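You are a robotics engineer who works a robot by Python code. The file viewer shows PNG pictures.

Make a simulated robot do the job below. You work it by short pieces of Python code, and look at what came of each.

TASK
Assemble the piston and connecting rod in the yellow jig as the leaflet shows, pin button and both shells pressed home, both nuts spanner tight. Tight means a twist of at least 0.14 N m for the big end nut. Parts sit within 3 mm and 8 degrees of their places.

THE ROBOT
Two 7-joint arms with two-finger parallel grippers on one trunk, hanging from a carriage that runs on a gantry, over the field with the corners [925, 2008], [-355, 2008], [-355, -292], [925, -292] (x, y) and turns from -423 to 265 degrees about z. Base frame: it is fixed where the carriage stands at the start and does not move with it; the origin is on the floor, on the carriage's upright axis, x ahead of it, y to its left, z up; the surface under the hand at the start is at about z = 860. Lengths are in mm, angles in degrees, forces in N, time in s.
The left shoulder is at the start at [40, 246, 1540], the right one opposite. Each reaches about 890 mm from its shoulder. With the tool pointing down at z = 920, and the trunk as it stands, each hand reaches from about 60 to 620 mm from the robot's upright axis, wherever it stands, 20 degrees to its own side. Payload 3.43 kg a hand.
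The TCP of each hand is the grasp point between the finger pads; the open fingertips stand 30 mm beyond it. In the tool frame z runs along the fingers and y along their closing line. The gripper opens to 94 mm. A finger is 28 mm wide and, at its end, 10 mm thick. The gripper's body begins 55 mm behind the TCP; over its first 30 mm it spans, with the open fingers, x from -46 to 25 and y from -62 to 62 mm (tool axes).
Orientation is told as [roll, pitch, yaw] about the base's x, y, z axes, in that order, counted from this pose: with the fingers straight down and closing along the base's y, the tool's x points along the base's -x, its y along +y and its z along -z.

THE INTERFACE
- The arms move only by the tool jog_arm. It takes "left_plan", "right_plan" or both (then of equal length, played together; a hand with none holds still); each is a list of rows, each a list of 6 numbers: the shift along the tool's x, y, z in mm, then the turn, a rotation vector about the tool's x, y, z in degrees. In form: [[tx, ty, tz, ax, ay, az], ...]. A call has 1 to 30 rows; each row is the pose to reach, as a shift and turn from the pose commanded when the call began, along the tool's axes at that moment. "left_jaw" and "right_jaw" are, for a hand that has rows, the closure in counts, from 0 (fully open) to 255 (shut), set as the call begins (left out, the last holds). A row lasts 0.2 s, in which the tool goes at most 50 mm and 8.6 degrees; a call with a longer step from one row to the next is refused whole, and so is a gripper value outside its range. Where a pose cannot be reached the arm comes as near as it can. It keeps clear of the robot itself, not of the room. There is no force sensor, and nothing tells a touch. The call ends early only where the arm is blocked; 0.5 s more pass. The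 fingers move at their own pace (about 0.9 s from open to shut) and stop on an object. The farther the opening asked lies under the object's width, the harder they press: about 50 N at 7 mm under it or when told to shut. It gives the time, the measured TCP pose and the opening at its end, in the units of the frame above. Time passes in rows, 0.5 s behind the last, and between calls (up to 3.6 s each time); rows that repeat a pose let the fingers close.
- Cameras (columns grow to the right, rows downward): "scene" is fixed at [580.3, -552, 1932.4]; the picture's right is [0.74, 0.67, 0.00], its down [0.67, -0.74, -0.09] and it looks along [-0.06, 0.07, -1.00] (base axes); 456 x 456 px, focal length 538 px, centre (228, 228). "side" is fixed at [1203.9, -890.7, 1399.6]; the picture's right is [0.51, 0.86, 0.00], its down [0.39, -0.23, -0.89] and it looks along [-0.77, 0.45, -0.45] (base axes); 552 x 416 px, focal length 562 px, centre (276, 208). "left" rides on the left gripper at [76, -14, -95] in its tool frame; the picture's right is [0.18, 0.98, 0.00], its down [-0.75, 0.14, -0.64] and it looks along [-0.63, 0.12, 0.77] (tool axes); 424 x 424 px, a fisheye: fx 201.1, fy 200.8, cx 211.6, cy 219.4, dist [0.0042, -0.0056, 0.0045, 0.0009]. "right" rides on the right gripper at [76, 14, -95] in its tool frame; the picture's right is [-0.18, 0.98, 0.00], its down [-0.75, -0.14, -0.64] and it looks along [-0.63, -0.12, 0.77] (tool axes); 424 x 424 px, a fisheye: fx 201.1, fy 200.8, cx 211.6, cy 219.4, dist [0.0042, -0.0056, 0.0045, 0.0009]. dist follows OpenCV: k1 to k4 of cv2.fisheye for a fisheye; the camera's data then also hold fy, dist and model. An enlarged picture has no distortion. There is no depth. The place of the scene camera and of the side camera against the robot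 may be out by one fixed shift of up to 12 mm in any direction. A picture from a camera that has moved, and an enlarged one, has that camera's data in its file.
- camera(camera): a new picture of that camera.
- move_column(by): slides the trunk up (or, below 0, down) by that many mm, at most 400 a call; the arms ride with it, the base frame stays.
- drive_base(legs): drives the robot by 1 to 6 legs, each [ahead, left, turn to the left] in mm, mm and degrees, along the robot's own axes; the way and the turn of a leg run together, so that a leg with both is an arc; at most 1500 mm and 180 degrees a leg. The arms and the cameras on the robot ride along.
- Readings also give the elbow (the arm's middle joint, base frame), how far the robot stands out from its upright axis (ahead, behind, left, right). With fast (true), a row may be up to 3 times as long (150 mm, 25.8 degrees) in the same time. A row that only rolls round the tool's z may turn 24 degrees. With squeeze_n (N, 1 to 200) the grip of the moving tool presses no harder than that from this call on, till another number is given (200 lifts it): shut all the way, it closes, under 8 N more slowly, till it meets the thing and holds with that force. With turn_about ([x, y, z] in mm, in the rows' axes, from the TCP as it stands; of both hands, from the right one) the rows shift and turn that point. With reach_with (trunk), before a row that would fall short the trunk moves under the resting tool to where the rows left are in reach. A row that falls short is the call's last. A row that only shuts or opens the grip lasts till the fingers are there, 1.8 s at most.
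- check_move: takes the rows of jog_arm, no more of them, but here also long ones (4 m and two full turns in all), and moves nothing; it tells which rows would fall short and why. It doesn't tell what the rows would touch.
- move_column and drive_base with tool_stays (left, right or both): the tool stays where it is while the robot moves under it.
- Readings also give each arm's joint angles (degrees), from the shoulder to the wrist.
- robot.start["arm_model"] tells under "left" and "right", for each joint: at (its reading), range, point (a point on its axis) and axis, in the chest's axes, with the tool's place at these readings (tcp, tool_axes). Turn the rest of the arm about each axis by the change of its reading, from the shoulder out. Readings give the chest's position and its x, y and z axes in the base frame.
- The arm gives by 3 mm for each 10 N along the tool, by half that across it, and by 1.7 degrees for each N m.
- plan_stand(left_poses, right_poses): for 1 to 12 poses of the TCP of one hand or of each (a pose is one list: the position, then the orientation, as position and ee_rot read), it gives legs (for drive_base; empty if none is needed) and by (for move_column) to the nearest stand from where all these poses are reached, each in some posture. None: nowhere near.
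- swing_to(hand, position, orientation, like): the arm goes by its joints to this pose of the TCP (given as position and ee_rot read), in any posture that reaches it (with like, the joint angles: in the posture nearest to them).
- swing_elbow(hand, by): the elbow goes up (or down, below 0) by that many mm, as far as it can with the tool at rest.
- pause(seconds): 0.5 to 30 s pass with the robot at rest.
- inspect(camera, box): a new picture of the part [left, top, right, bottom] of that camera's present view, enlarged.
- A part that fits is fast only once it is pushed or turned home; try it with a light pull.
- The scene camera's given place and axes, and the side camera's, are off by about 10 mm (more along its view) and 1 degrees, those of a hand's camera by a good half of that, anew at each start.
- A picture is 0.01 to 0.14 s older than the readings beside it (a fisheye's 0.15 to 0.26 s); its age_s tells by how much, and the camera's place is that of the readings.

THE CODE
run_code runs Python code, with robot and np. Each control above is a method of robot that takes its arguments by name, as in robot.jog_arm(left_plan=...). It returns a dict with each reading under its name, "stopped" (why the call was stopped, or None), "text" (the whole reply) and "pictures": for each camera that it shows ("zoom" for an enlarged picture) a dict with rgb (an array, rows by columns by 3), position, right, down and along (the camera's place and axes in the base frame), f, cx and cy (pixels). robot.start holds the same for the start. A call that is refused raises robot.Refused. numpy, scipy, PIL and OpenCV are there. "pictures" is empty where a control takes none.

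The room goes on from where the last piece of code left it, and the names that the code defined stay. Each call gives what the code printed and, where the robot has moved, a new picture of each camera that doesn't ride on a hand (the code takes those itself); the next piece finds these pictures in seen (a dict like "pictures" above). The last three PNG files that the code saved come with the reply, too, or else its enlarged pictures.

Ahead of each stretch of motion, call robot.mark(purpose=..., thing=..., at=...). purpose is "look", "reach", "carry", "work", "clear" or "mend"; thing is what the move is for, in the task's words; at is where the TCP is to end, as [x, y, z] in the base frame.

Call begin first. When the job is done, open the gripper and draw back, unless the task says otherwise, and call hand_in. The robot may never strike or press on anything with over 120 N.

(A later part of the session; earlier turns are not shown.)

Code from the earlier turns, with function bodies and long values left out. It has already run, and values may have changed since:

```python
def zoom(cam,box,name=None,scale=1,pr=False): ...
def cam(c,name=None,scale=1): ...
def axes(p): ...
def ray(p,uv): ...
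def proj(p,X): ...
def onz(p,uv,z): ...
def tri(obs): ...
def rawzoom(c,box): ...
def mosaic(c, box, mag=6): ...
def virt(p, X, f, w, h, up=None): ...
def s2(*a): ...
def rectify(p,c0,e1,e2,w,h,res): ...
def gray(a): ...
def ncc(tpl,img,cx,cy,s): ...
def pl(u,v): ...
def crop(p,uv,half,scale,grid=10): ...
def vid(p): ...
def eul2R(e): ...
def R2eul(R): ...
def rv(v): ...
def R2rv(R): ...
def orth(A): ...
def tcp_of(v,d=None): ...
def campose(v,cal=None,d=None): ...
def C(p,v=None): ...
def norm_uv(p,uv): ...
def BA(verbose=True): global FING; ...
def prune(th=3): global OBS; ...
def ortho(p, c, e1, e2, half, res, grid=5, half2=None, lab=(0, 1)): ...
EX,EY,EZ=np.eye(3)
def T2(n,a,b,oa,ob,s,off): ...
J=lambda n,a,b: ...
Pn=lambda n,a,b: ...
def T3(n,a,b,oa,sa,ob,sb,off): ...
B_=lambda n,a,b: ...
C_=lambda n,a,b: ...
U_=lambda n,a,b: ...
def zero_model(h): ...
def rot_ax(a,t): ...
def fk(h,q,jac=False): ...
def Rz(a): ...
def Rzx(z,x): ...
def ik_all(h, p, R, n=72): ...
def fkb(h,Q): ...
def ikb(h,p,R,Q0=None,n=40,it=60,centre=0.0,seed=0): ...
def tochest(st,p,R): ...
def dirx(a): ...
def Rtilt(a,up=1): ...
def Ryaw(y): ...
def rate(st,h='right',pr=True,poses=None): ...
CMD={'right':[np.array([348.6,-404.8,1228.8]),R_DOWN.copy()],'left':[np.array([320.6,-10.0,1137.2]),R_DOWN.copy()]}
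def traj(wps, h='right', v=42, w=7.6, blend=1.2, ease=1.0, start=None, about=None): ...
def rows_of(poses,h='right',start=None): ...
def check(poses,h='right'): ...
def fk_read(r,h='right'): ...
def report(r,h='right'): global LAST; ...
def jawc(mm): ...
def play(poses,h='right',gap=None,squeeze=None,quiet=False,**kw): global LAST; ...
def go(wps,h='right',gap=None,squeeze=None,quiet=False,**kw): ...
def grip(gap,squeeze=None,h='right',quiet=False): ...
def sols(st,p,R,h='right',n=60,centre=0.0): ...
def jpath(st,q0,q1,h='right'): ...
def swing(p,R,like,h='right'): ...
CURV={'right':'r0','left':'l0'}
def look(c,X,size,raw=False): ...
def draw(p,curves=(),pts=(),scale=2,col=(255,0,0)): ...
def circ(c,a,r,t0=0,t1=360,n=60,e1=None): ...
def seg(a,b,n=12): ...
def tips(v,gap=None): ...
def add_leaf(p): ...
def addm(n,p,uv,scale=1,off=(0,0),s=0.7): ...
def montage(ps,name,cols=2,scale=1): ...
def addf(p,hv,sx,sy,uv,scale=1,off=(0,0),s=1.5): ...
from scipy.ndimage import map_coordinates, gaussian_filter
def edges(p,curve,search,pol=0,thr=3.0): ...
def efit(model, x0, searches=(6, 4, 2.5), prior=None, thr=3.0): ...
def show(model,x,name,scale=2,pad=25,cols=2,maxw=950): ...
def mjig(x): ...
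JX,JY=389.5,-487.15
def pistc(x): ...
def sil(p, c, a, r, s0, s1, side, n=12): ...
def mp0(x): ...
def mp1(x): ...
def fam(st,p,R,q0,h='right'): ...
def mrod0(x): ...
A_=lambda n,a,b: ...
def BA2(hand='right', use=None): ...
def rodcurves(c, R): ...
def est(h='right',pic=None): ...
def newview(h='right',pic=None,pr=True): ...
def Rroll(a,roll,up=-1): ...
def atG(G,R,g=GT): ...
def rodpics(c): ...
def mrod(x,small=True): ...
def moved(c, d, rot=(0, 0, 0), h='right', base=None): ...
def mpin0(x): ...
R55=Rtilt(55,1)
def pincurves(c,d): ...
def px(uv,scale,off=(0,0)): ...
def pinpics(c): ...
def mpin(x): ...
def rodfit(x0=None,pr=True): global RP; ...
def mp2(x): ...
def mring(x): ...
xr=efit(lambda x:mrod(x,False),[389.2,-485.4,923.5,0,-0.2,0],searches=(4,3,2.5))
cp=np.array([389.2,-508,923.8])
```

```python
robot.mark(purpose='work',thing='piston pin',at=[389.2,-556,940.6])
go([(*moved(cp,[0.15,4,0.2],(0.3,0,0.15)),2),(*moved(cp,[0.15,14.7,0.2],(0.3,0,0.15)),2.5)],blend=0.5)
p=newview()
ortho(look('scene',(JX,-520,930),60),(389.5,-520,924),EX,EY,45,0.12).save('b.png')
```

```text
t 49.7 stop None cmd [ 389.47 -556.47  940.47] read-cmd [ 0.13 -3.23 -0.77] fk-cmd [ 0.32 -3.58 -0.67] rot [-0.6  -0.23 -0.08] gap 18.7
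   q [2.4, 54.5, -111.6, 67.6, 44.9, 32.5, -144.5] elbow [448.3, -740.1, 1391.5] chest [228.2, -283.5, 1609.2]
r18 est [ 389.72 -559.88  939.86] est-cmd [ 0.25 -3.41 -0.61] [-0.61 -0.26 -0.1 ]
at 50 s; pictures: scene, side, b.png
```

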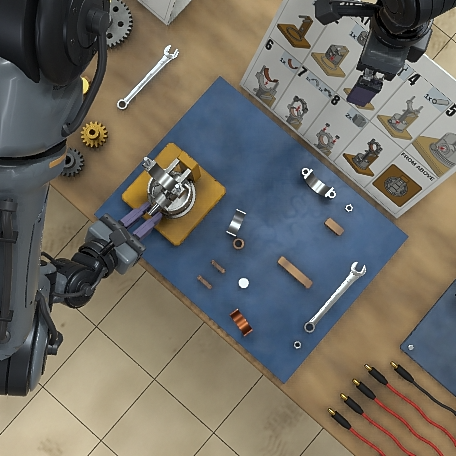

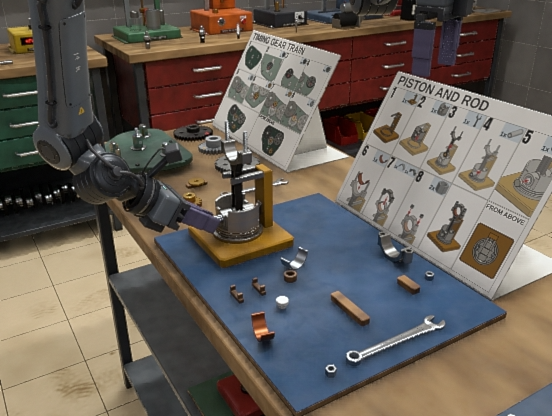

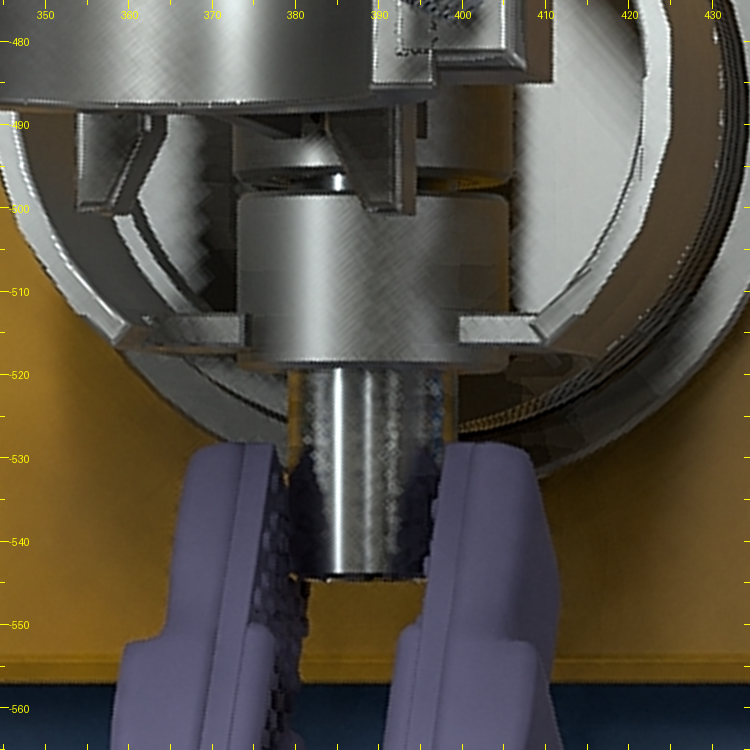

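```python
robot.mark(purpose='mend',thing='piston pin',at=[389.4,-556,941])
go([(*moved(cp,[0,-6.5,0.1],(0.1,0,0)),3),(*moved(cp,[0,-6,0.6],(0.5,0,0)),0.5),(*moved(cp,[0,-3.5,0.9],(0.9,0,0)),0.6),(*moved(cp,[0,-1,0.9],(0.9,0,0)),1)],blend=0.5)
p=newview()
ortho(look('scene',(JX,-520,930),60),(389.5,-520,924),EX,EY,45,0.12).save('b.png')
```

```text
t 51.9 stop None cmd [ 389.47 -557.73  940.61] read-cmd [ 0.53 -2.17 -1.31] fk-cmd [ 1.46 -2.3  -1.07] rot [-0.6  -0.34  0.26] gap 18.7
   q [2.0, 54.0, -111.1, 66.3, 45.5, 33.9, -144.1] elbow [445.5, -736.8, 1387.7] chest [228.1, -283.5, 1609.3]
r19 est [ 390.1  -559.95  939.87] est-cmd [ 0.64 -2.22 -0.74] [-0.63 -0.37  0.22]
at 52 s; pictures: scene, side, b.png
```

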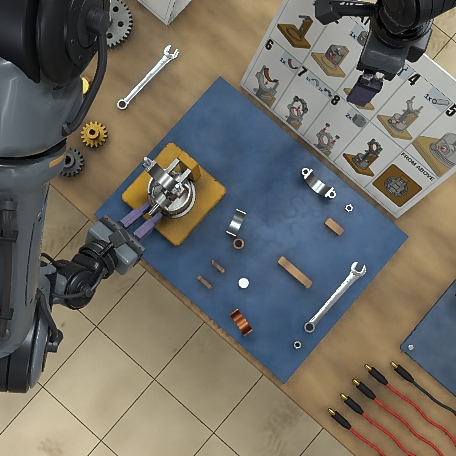

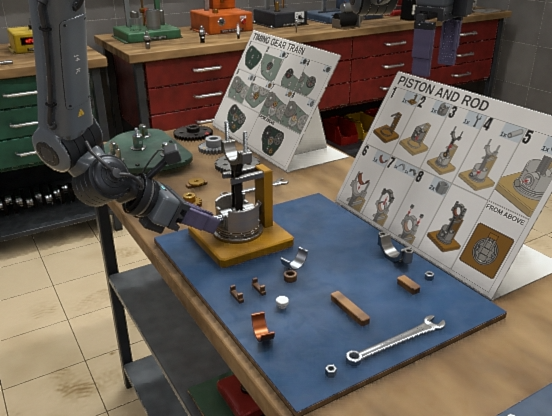

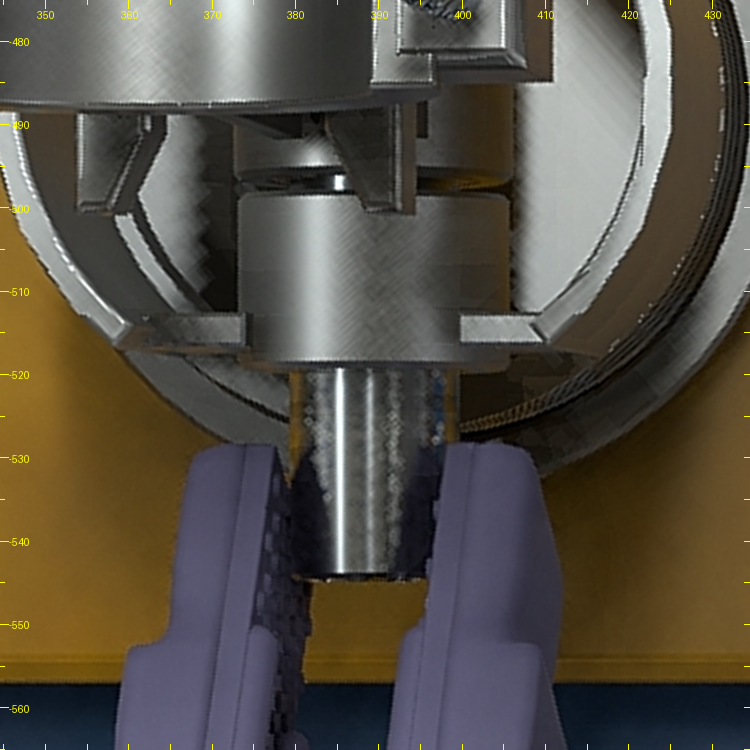

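```python
def blob(p,X,r):
    # centre of the flat stud tip near X, by circle edge fit in the image plane
    def m(x): return [(p,circ(X+axes(p)[:,0]*x[0]+axes(p)[:,1]*x[1],EZ,r,n=30),0)]
    best=None
    for dx in(-1.5,0,1.5):
        for dy in(-1.5,0,1.5):
            x=np.array([dx,dy],float)
            g=gaussian_filter(gray(p['rgb']),0.7)
            def sc(x):
                c=X+axes(p)[:,0]*x[0]+axes(p)[:,1]*x[1];a=proj(p,circ(c,EZ,r*0.8,n=24))-.5;b=proj(p,circ(c,EZ,r*1.25,n=24))-.5
                A=map_coordinates(g,a.T[::-1],order=1);B=map_coordinates(g,b.T[::-1],order=1);return -(A.mean()-B.mean()-2*A.std())
            from scipy.optimize import minimize
            s=minimize(sc,x,method='Nelder-Mead',options=dict(initial_simplex=[x,x+[.4,0],x+[0,.4]],xatol=.01))
            if best is None or s.fun<best.fun: best=s
    return proj(p,X+axes(p)[:,0]*best.x[0]+axes(p)[:,1]*best.x[1])[0]
def studs(y=-484.5,x=389.8,z=1093.4):
    a=look('side',(x,y,z-10),100);b=look('scene',(x,y,z-10),100);o=[]
    for s in(-1,1):
        X=np.array([x+s*33.65,y,z]);T,e=tri([(a,blob(a,X,2.9)),(b,blob(b,X,2.9))]);o.append(T);print('stud',T,'%.2f'%e[0])
    return np.array(o),a,b
st_,a,b=studs()
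montage([draw(a,[circ(t,EZ,2.9) for t in st_],scale=1.5),draw(b,[circ(t,EZ,2.9) for t in st_],scale=1.5)],'a.png')
montage([draw(look('right',(JX,-518,926),30),scale=2),draw(look('side',(JX,-510,930),40),scale=1.8)],'b.png')
```

```text
stud [ 355.16 -482.13 1093.51] 0.07
stud [ 422.29 -481.82 1093.63] 0.02
at 52 s; pictures: a.png, b.png
```

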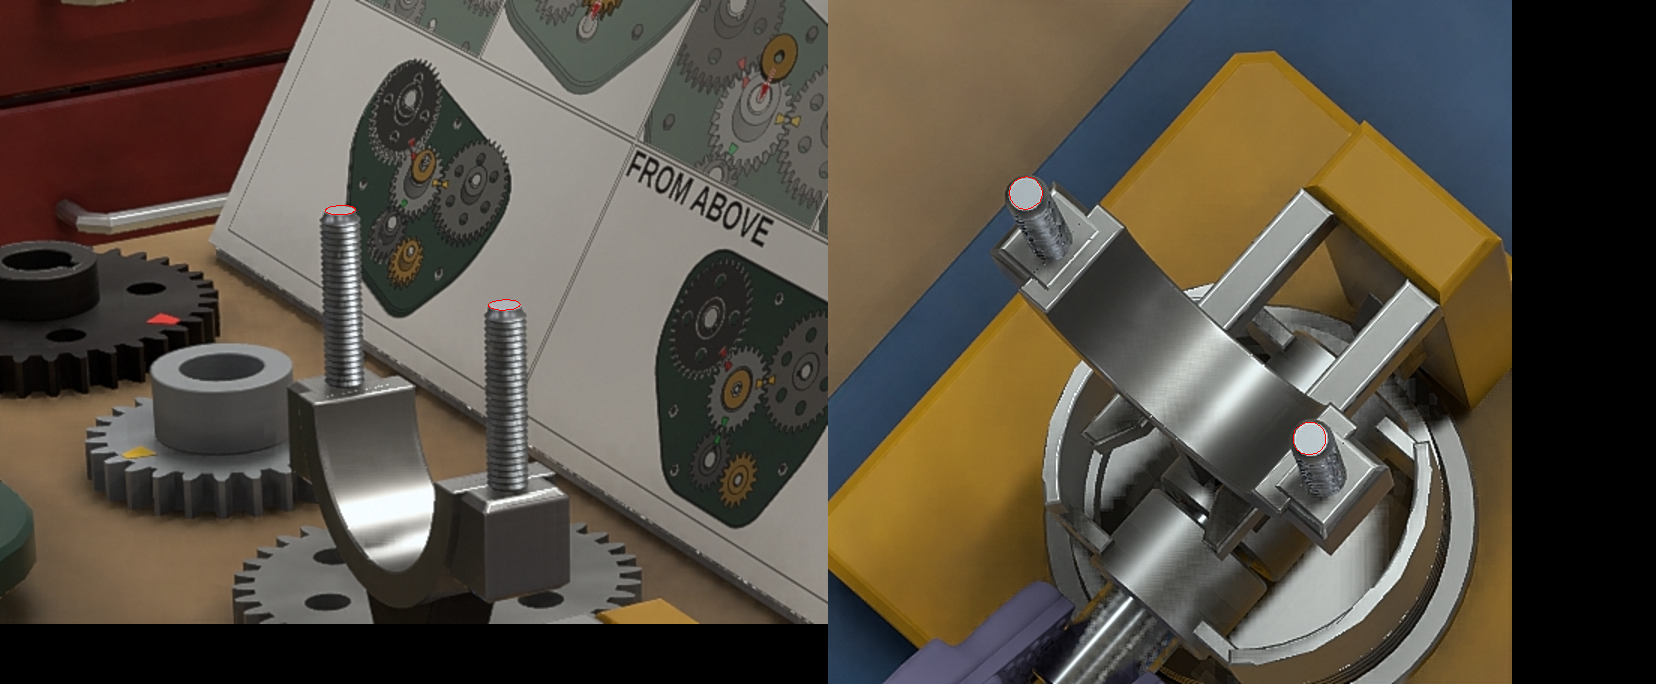

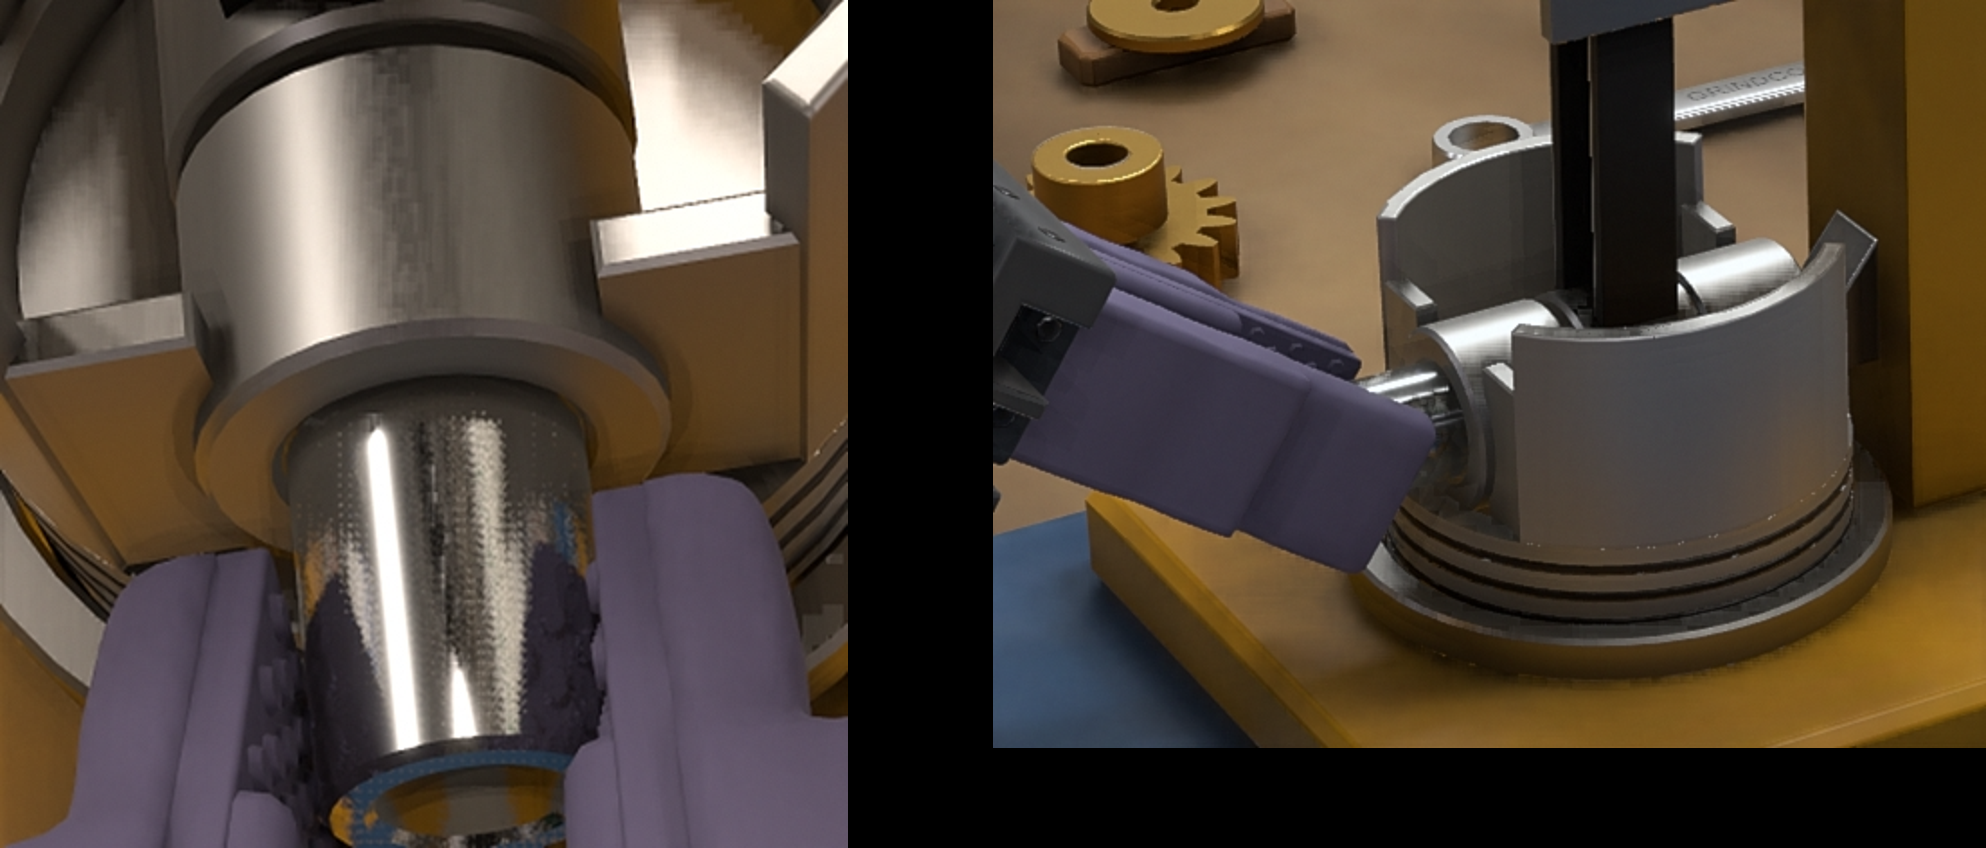

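```python
go([(*moved(cp,[-0.2,-5.5,-0.3]),3),(*moved(cp,[-0.2,-5.5,-1.0]),0.5),(*moved(cp,[-0.2,-3.0,-1.6]),0.6),(*moved(cp,[-0.2,-0.5,-1.8]),0.8)],blend=0.5)
p=newview()
ortho(look('scene',(JX,-520,930),60),(389.5,-520,924),EX,EY,45,0.12).save('b.png')
st_,a,b=studs(-482.5,389)
```

```text
t 54.4 stop None cmd [ 389.27 -558.23  938.81] read-cmd [-0.57 -2.27 -0.71] fk-cmd [ 1.35 -1.77 -0.13] rot [ 0.   -0.28 -0.06] gap 18.7
   q [1.1, 53.4, -110.2, 65.0, 46.2, 35.0, -143.2] elbow [441.5, -734.0, 1384.1] chest [228.2, -283.4, 1609.3]
r20 est [ 389.58 -560.22  938.7 ] est-cmd [ 0.31 -1.99 -0.11] [ 0.07 -0.24 -0.04]
stud [ 355.1  -483.65 1093.47] 0.07
stud [ 422.   -483.43 1093.58] 0.15
at 54 s; pictures: scene, side, b.png
```

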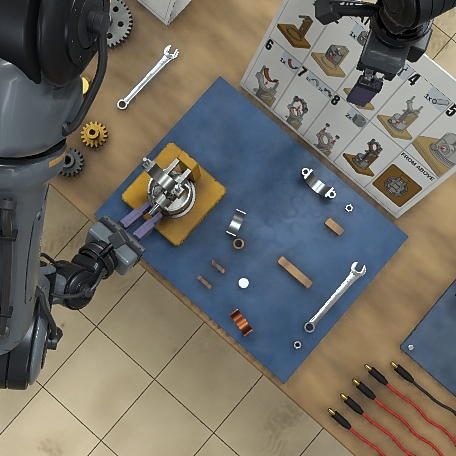

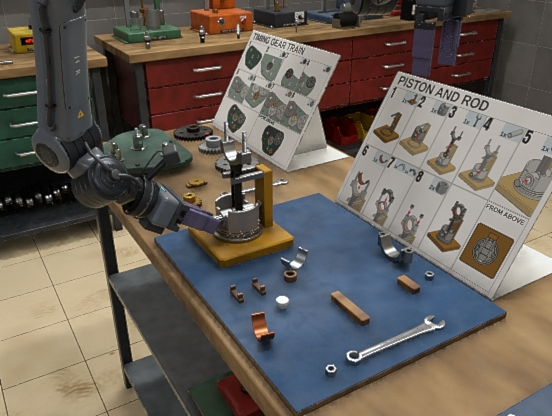

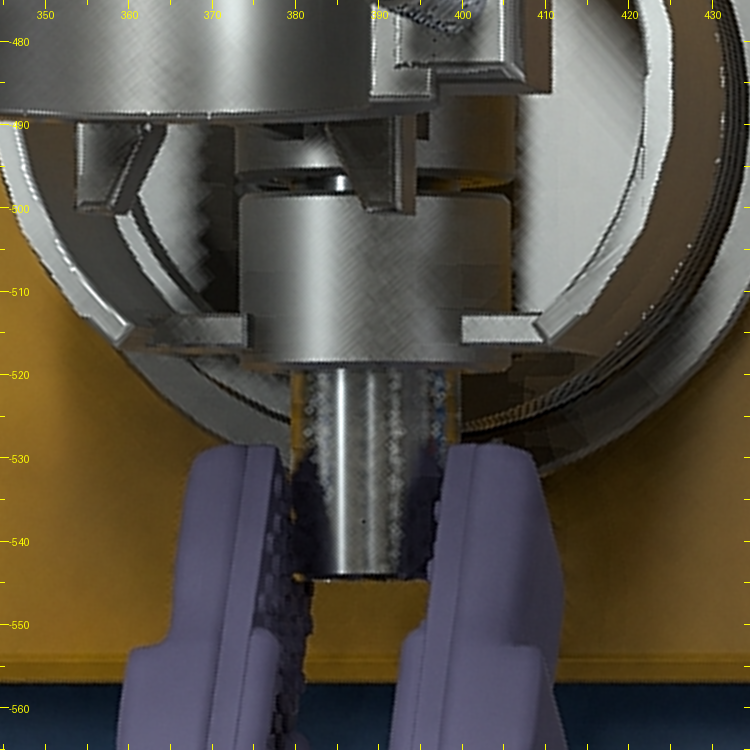

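```python
cp=np.array([CMD['right'][0][0]-0.1,-530,CMD['right'][0][2]-14.9])
wp=[(*moved(cp,[0,-1,0],(0,7,0)),3,3.5),(*moved(cp,[0,0.5,-0.3],(0,-7,0)),3,3.5),(*moved(cp,[0,1,-0.3],(0,0,0)),3,3.5)]
tr=traj(wp,blend=0.5,about=CMD['right'][1].T@(cp-CMD['right'][0]));check(tr);play(tr)
p=newview()
ortho(look('scene',(JX,-520,930),60),(389.5,-520,924),EX,EY,45,0.12).save('b.png')
st_,a,b=studs(-483.5,389)
```

```text
every row is in reach
t 56.5 stop None cmd [ 389.27 -557.23  938.51] read-cmd [-0.97 -3.07 -0.21] fk-cmd [ 0.34 -2.13  0.29] rot [-0.2  -0.45 -0.41] gap 18.7
   q [0.9, 53.5, -110.0, 65.4, 46.1, 34.6, -143.6] elbow [441.5, -734.0, 1384.1] chest [228.2, -283.3, 1609.2]
r21 est [ 389.31 -559.8   938.58] est-cmd [ 0.04 -2.57  0.07] [-0.17 -0.41 -0.32]
stud [ 357.02 -483.52 1093.83] 0.18
stud [ 424.21 -483.59 1093.3 ] 0.05
at 56 s; pictures: scene, side, b.png
```

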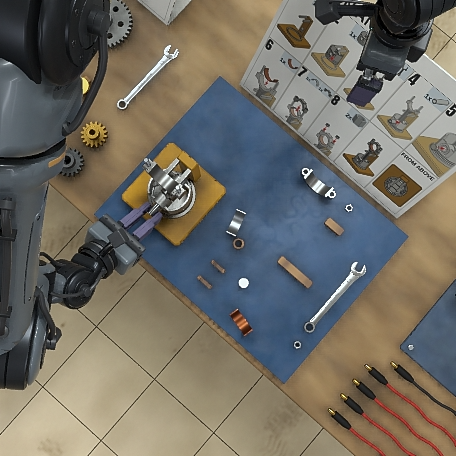

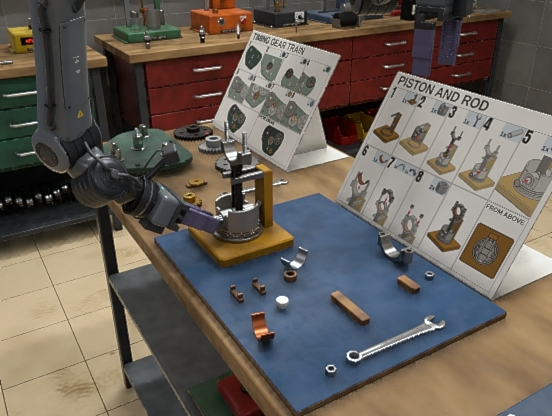

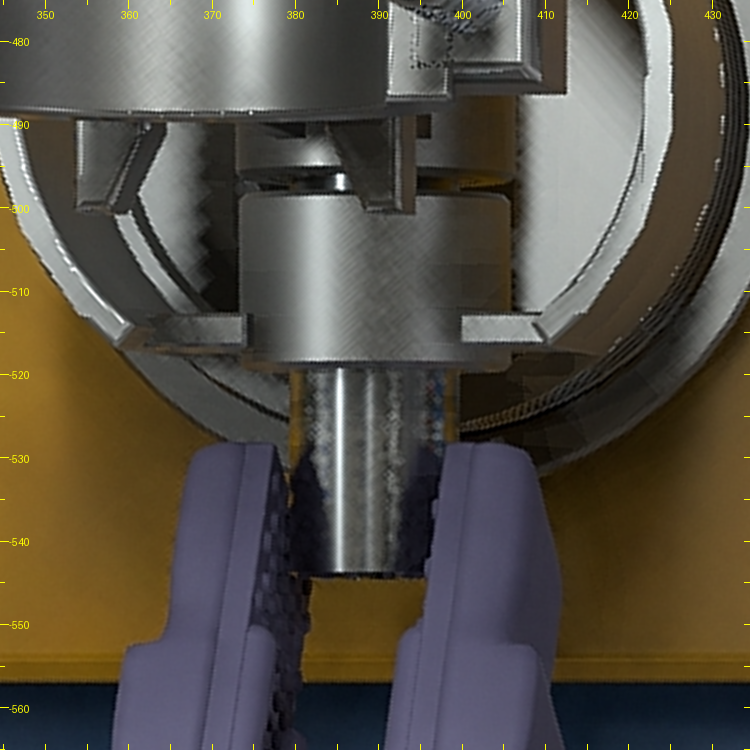

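```python
c=CMD['right'][0].copy()
robot.mark(purpose='work',thing='piston pin',at=[389.5,-552,932.5])
play([(c+[0,-3,0.2],R55),(c+[0,-5.3,0.3],R55)],quiet=True)
play([tuple(CMD['right'])]*2+traj([(c+[0,-27,-2],R55,12),(c+[0.2,-28,-5.5],R55,5)],blend=0.5),gap=28,quiet=True)
grip(6)
p=newview()
st_,a,b=studs(-485,389.8)
K=[look('side',(JX,-530,924),50),look('scene',(JX,-530,924),60),look('right',(JX,-530,926),40)]
montage([draw(K[0],pts=tips(CURV['right']),scale=1.7),ortho(K[1],(389.5,-530,924),EX,EY,40,0.11),draw(K[2],scale=1.7)],'a.png')
```

```text
t 60.1 stop None cmd [ 389.47 -585.23  933.01] read-cmd [ 0.83  1.13 -0.81] fk-cmd [-0.43  1.38 -1.41] rot [ 0.  -0.  -0.2] gap 5.3
   q [-2.0, 52.5, -107.6, 59.6, 47.6, 38.0, -140.8] elbow [434.0, -737.3, 1381.4] chest [227.5, -283.3, 1609.4]
r22 est [ 389.83 -583.98  931.56] est-cmd [ 0.36  1.25 -1.45] [ 0.03  0.   -0.2 ]
stud [ 357.24 -482.86 1093.77] 0.07
stud [ 424.33 -483.16 1093.19] 0.02
at 60 s; pictures: scene, side, a.png
```

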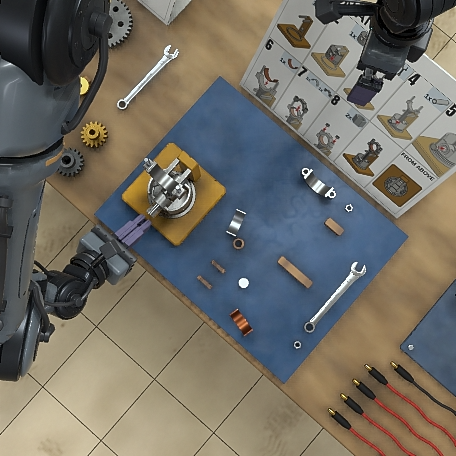

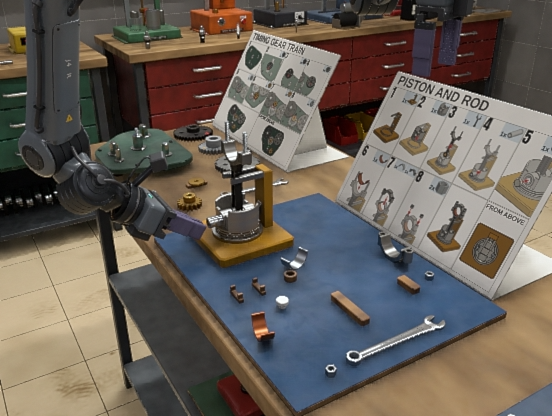

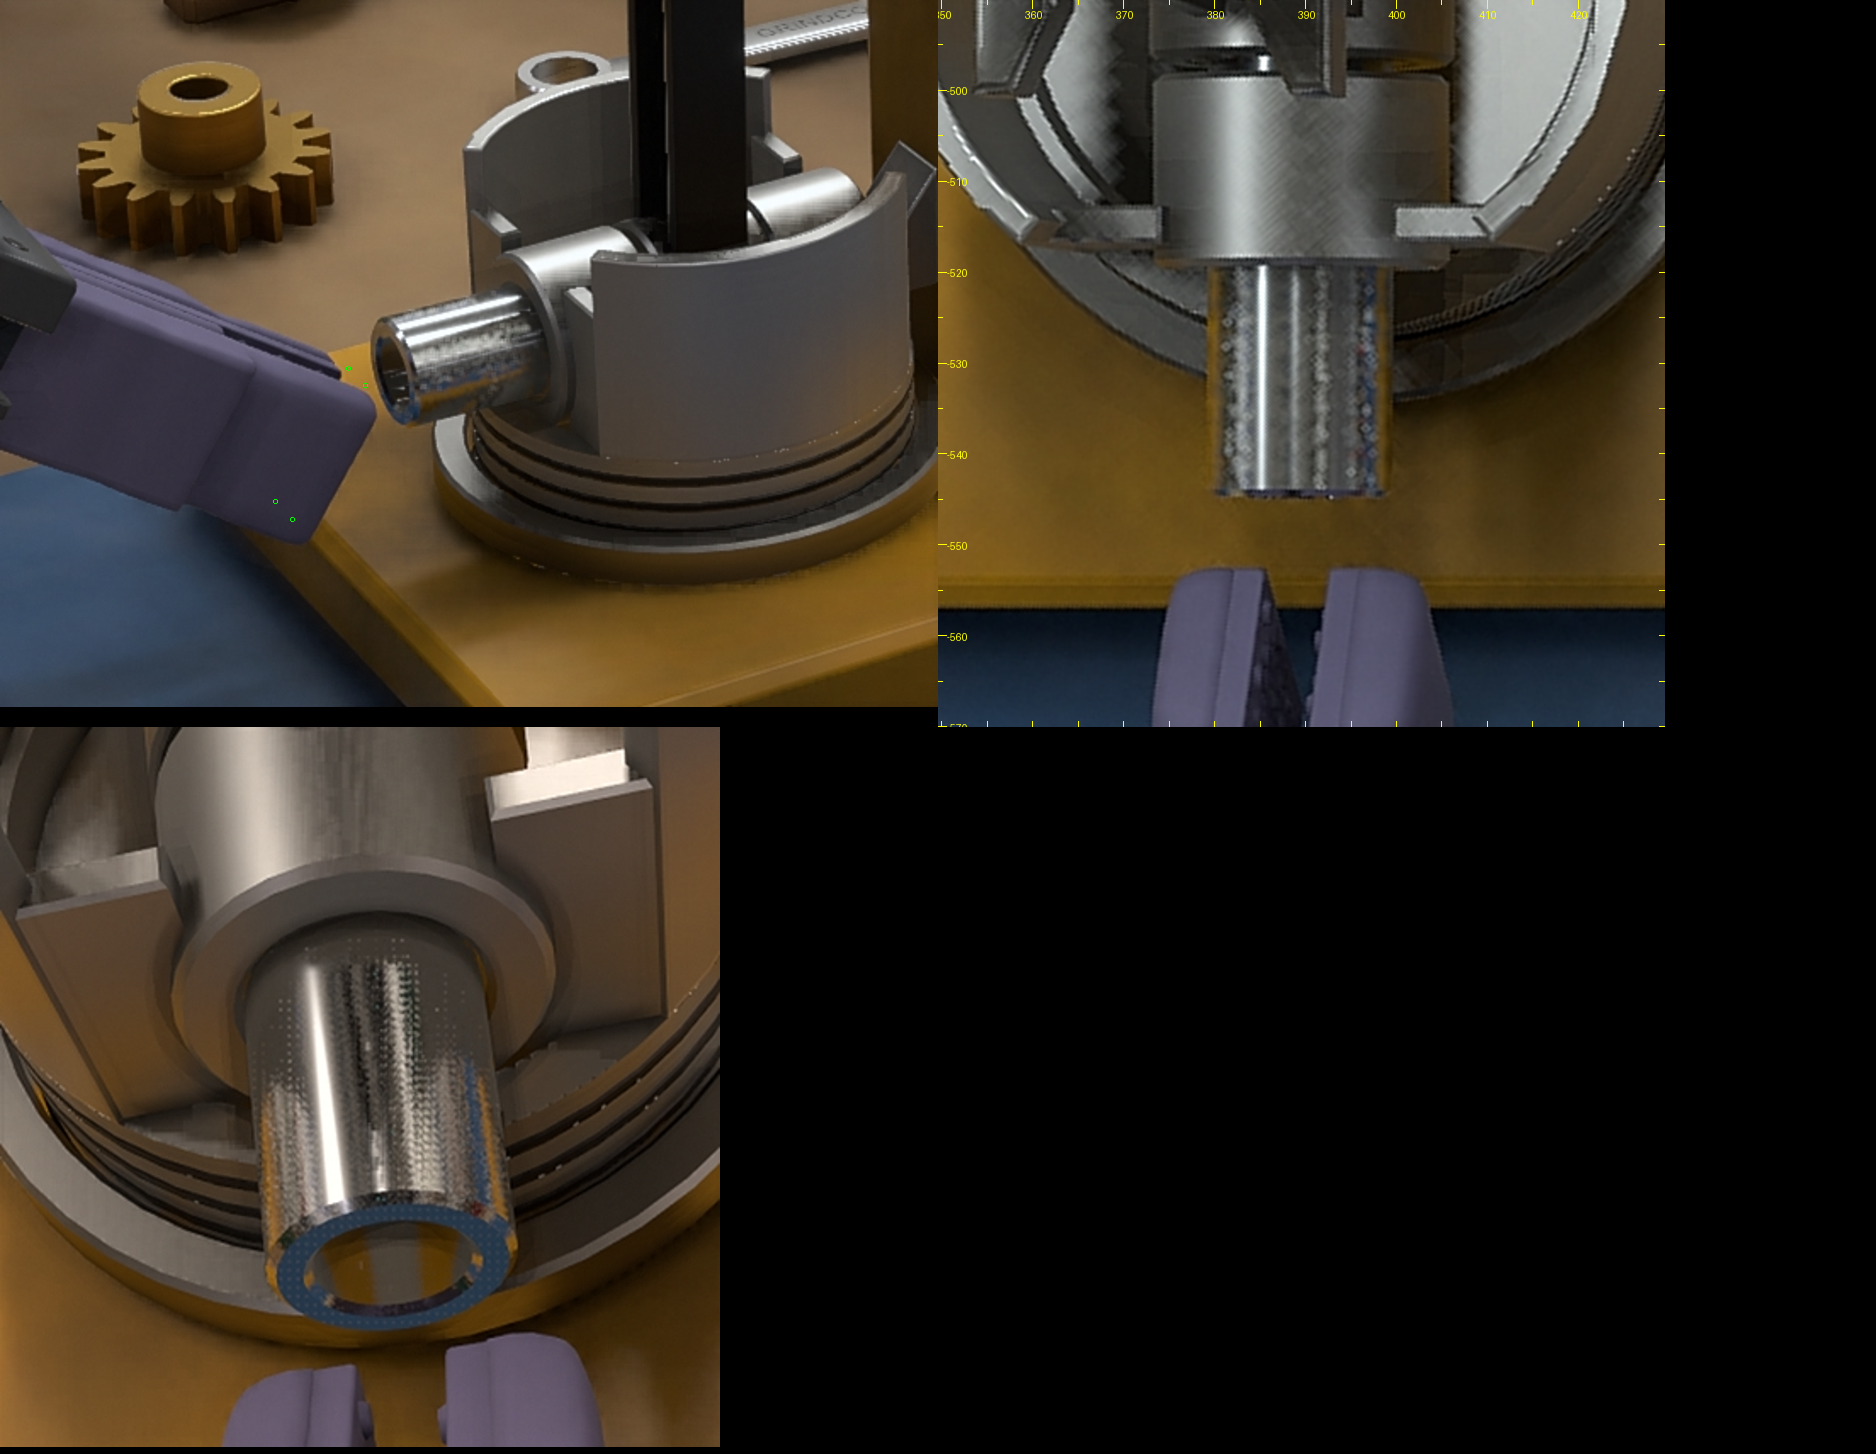

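```python
Q=[None,look('side',(JX,JY,925),100),look('scene',(JX,JY,925),100)]
xP=efit(mp2,[JX,-486.4,890.1,-90],searches=(5,3,2))
bc=xP[:3]+[0,-33.21,33.64];print('mouth',bc)
H=look('right',(JX,-528,926),30,raw=True);hv=H['vid']
def hcam(d): 
    q=C(H);q['position']=q['position']+d;return q
_g=gaussian_filter(H['rgb'].astype(np.float32),(0.8,0.8,0));H['_g']=_g
def mh(x):
    q=hcam(x[:3]);return [(q,circ(bc,EY,10.95,-100,100,e1=EZ)),(q,circ(bc,EY,15.25,-110,110,e1=EZ)),(q,sil(q,bc,EY,16,7,19,1)),(q,sil(q,bc,EY,16,7,19,-1))]
xh=efit(mh,[0,-1.5,-0.5],searches=(25,12,6,3));Hc=hcam(xh)
def mpe(x):
    c=x[:3];d=rv([x[3],0,x[4]])@EY
    return [(Hc,circ(c,d,9.3,100,260,e1=EZ)),(Hc,sil(Hc,c,d,10,2,22,1,20)),(Hc,sil(Hc,c,d,10,2,22,-1,20)),(K[0],sil(K[0],c,d,10,2,20,1,20)),(K[0],sil(K[0],c,d,10,2,20,-1,20)),(K[0],circ(c+d*0.6,d,10,-70,70,e1=-EX)),(K[1],seg(c-EX*8-EZ*3,c+EX*8-EZ*3))]
xe=efit(mpe,[389.6,-544.7,924,-0.5,0],searches=(6,4,2.5))
montage([draw(Hc,[m[1] for m in mh(xh)]+[m[1] for m in mpe(xe)[:3]],scale=2.2),draw(K[0],[m[1] for m in mpe(xe)[3:6]],scale=3).crop((550,400,1150,850))],'a.png')
```

```text
fit [ 389.29 -486.2   889.89  -89.83] sd [0.07 0.07 0.06 0.19] n 208 med 0.20
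mouth [ 389.29 -519.41  923.53]
fit [-1.2  -0.1  -1.96] sd [0.05 0.28 0.32] n 99 med 0.28
fit [ 389.06 -544.39  923.95   -0.97   -0.02] sd [0.05 0.05 0.11 0.53 0.23] n 155 med 0.17
at 60 s; pictures: a.png
```

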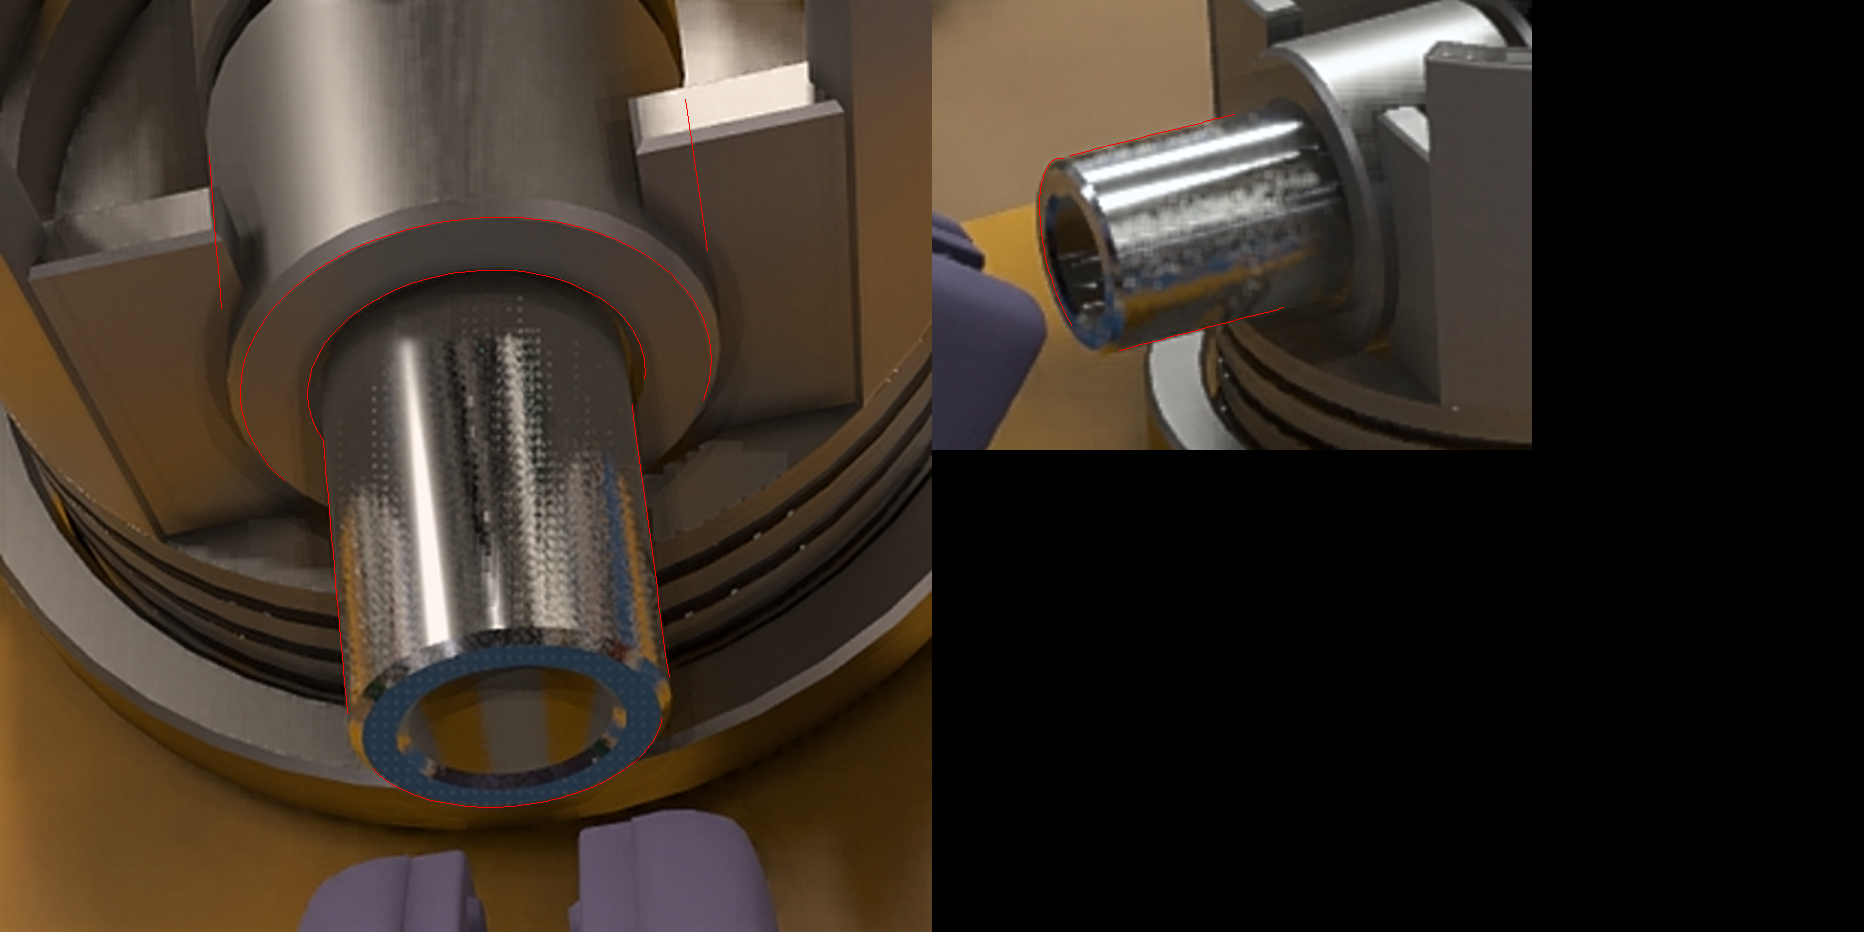

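```python
robot.mark(purpose='mend',thing='piston pin',at=[389.1,-565,936])
c=CMD['right'][0].copy()
play([tuple(CMD['right'])]*2+traj([(c+[-0.1,6,3.2],R55,6),(c+[-0.1,19,3.2],R55,8)],blend=0.5),gap=28,quiet=True)
grip(0,60)
st_,a,b=studs(-483,390.5)
c=CMD['right'][0].copy();cp=np.array([389.2,-540,923.9])
go([(*moved(cp,[0,-1.5,0]),1.5),(*moved(cp,[0,-1.5,-2.5],(0.6,0,0)),1.2)],blend=0.5)
st_,a,b=studs(-485.5,390.5)
p=newview()
ortho(look('scene',(JX,-520,930),60),(389.5,-520,924),EX,EY,45,0.12).save('b.png')
```

```text
t 62.9 stop None cmd [ 389.37 -566.23  936.21] read-cmd [ 0.93 -0.07 -0.51] fk-cmd [ 0.2  -0.46 -1.42] rot [-0.   -0.11 -0.26] gap 18.8
   q [0.3, 53.3, -109.4, 63.9, 45.9, 35.1, -142.8] elbow [439.2, -738.0, 1383.9] chest [227.5, -283.3, 1609.4]
stud [ 357.11 -482.73 1093.73] 0.13
stud [ 424.23 -483.24 1093.18] 0.13
t 64.1 stop None cmd [ 389.37 -567.86  933.43] read-cmd [0.53 1.06 1.77] fk-cmd [-1.11  1.41  0.42] rot [ 0.1  -0.39 -0.18] gap 18.8
   q [-0.6, 52.5, -108.6, 62.4, 46.7, 36.3, -142.4] elbow [434.4, -734.7, 1381.8] chest [227.7, -283.4, 1609.5]
stud [ 355.92 -485.13 1093.79] 0.04
stud [ 422.95 -485.58 1093.82] 0.08
r23 est [ 388.81 -566.52  934.56] est-cmd [-0.56  1.34  1.13] [ 0.13 -0.33 -0.15]
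at 64 s; pictures: scene, side, b.png
```

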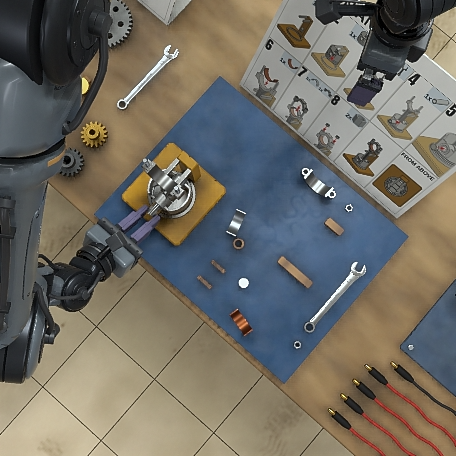

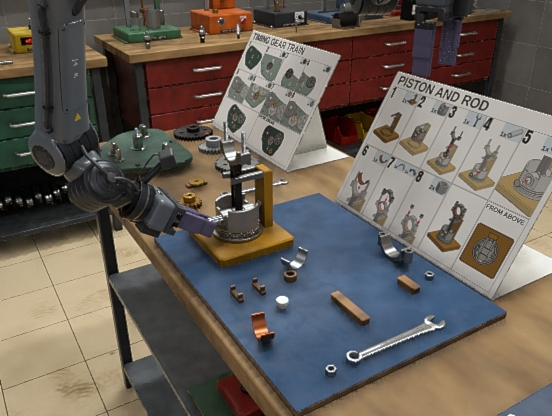

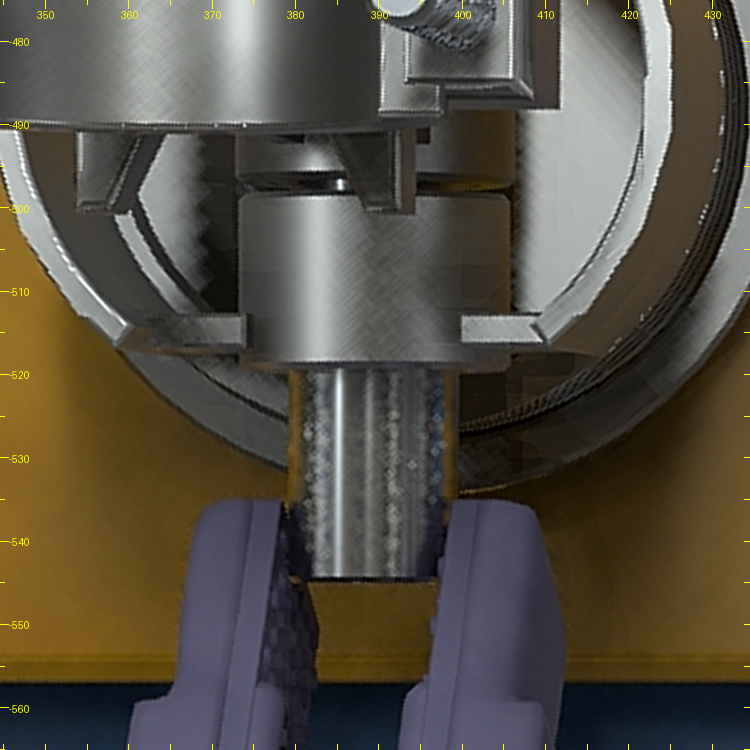

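```python
robot.mark(purpose='work',thing='piston pin',at=[389.4,-556,933.2])
go([(*moved(cp,[0,1,-0.3]),1),(*moved(cp,[0,5,-0.3]),1.5),(*moved(cp,[0,12,0.3]),3)],blend=0.5)
p=newview()
ortho(look('scene',(JX,-520,930),60),(389.5,-520,924),EX,EY,45,0.12).save('b.png')
st_,a,b=studs(-485.5,389.5)
```

```text
t 66.2 stop None cmd [ 389.37 -555.86  933.73] read-cmd [ 0.13 -1.34  0.27] fk-cmd [-0.17 -1.13 -0.02] rot [-0.1  -0.28  0.19] gap 18.8
   q [0.7, 52.7, -109.5, 64.3, 45.5, 34.7, -143.5] elbow [443.9, -734.8, 1380.0] chest [227.7, -283.1, 1609.5]
r24 est [ 389.93 -557.17  933.89] est-cmd [ 0.56 -1.31  0.15] [-0.14 -0.28  0.06]
stud [ 357.09 -485.36 1094.04] 0.00
stud [ 424.27 -485.51 1093.39] 0.04
at 66 s; pictures: scene, side, b.png
```

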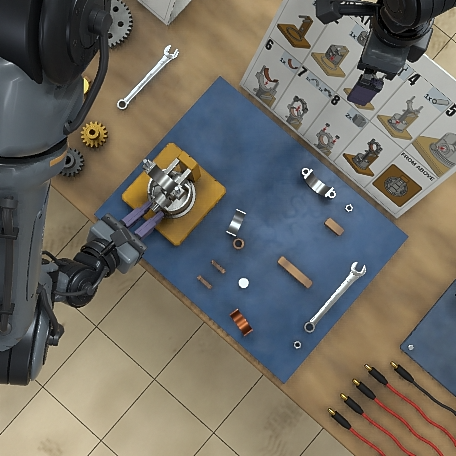

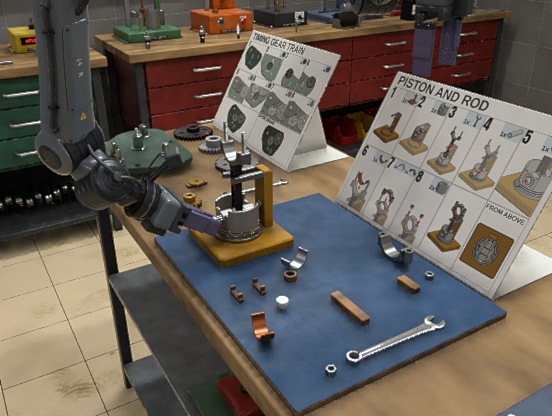

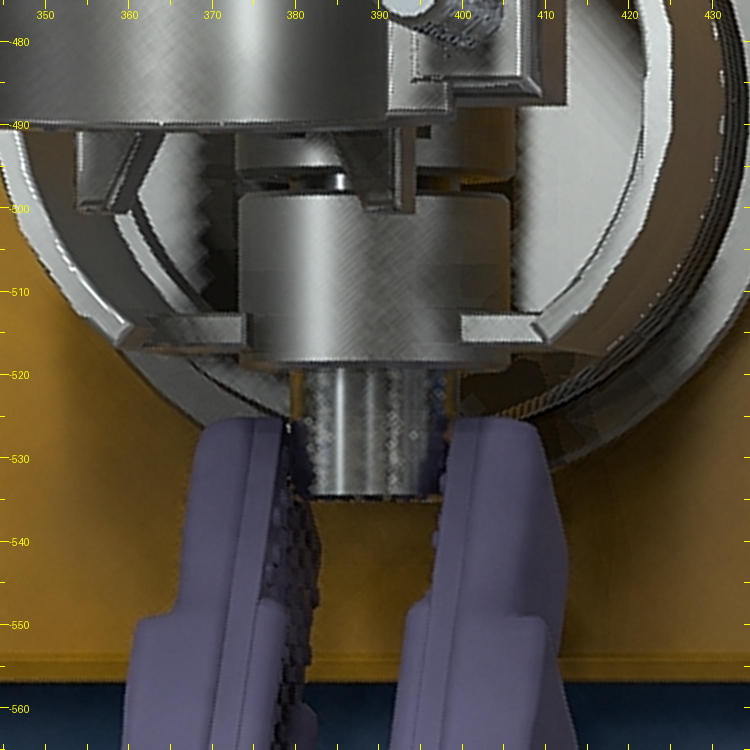

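```python
robot.mark(purpose='work',thing='piston pin',at=[389.4,-549,934])
c=CMD['right'][0].copy()
play([(c+[0,-1.5,0.8],CMD['right'][1])]*2+traj([(c+[0,-16.5,0.5],R55,8)],blend=0.5,start=(c+[0,-1.5,0.8],CMD['right'][1])),gap=27,quiet=True)
play([tuple(CMD['right'])]*3+traj([(c+[0,-8,0.5],R55,5),(c+[0,6.5,0.5],R55,3)],blend=0.5),gap=6)
p=newview()
K=[look('side',(JX,-510,924),50),look('scene',(JX,-490,924),100)]
montage([draw(K[0],pts=tips(CURV['right']),scale=1.7),ortho(K[1],(389.5,-490,924),EX,EY,55,0.14)],'a.png')
```

```text
t 70.6 stop None cmd [ 389.37 -549.36  934.23] read-cmd [ 0.23 -1.64 -0.43] fk-cmd [ 1.48 -2.28 -0.15] rot [-0.5  -0.29  0.19] gap 5.0
   q [2.1, 53.2, -110.4, 66.5, 43.9, 32.7, -144.8] elbow [448.0, -734.1, 1380.6] chest [228.4, -283.9, 1609.9]
r25 est [ 390.33 -551.68  933.73] est-cmd [ 0.97 -2.33 -0.5 ] [-0.48 -0.28  0.15]
at 71 s; pictures: scene, side, a.png
```

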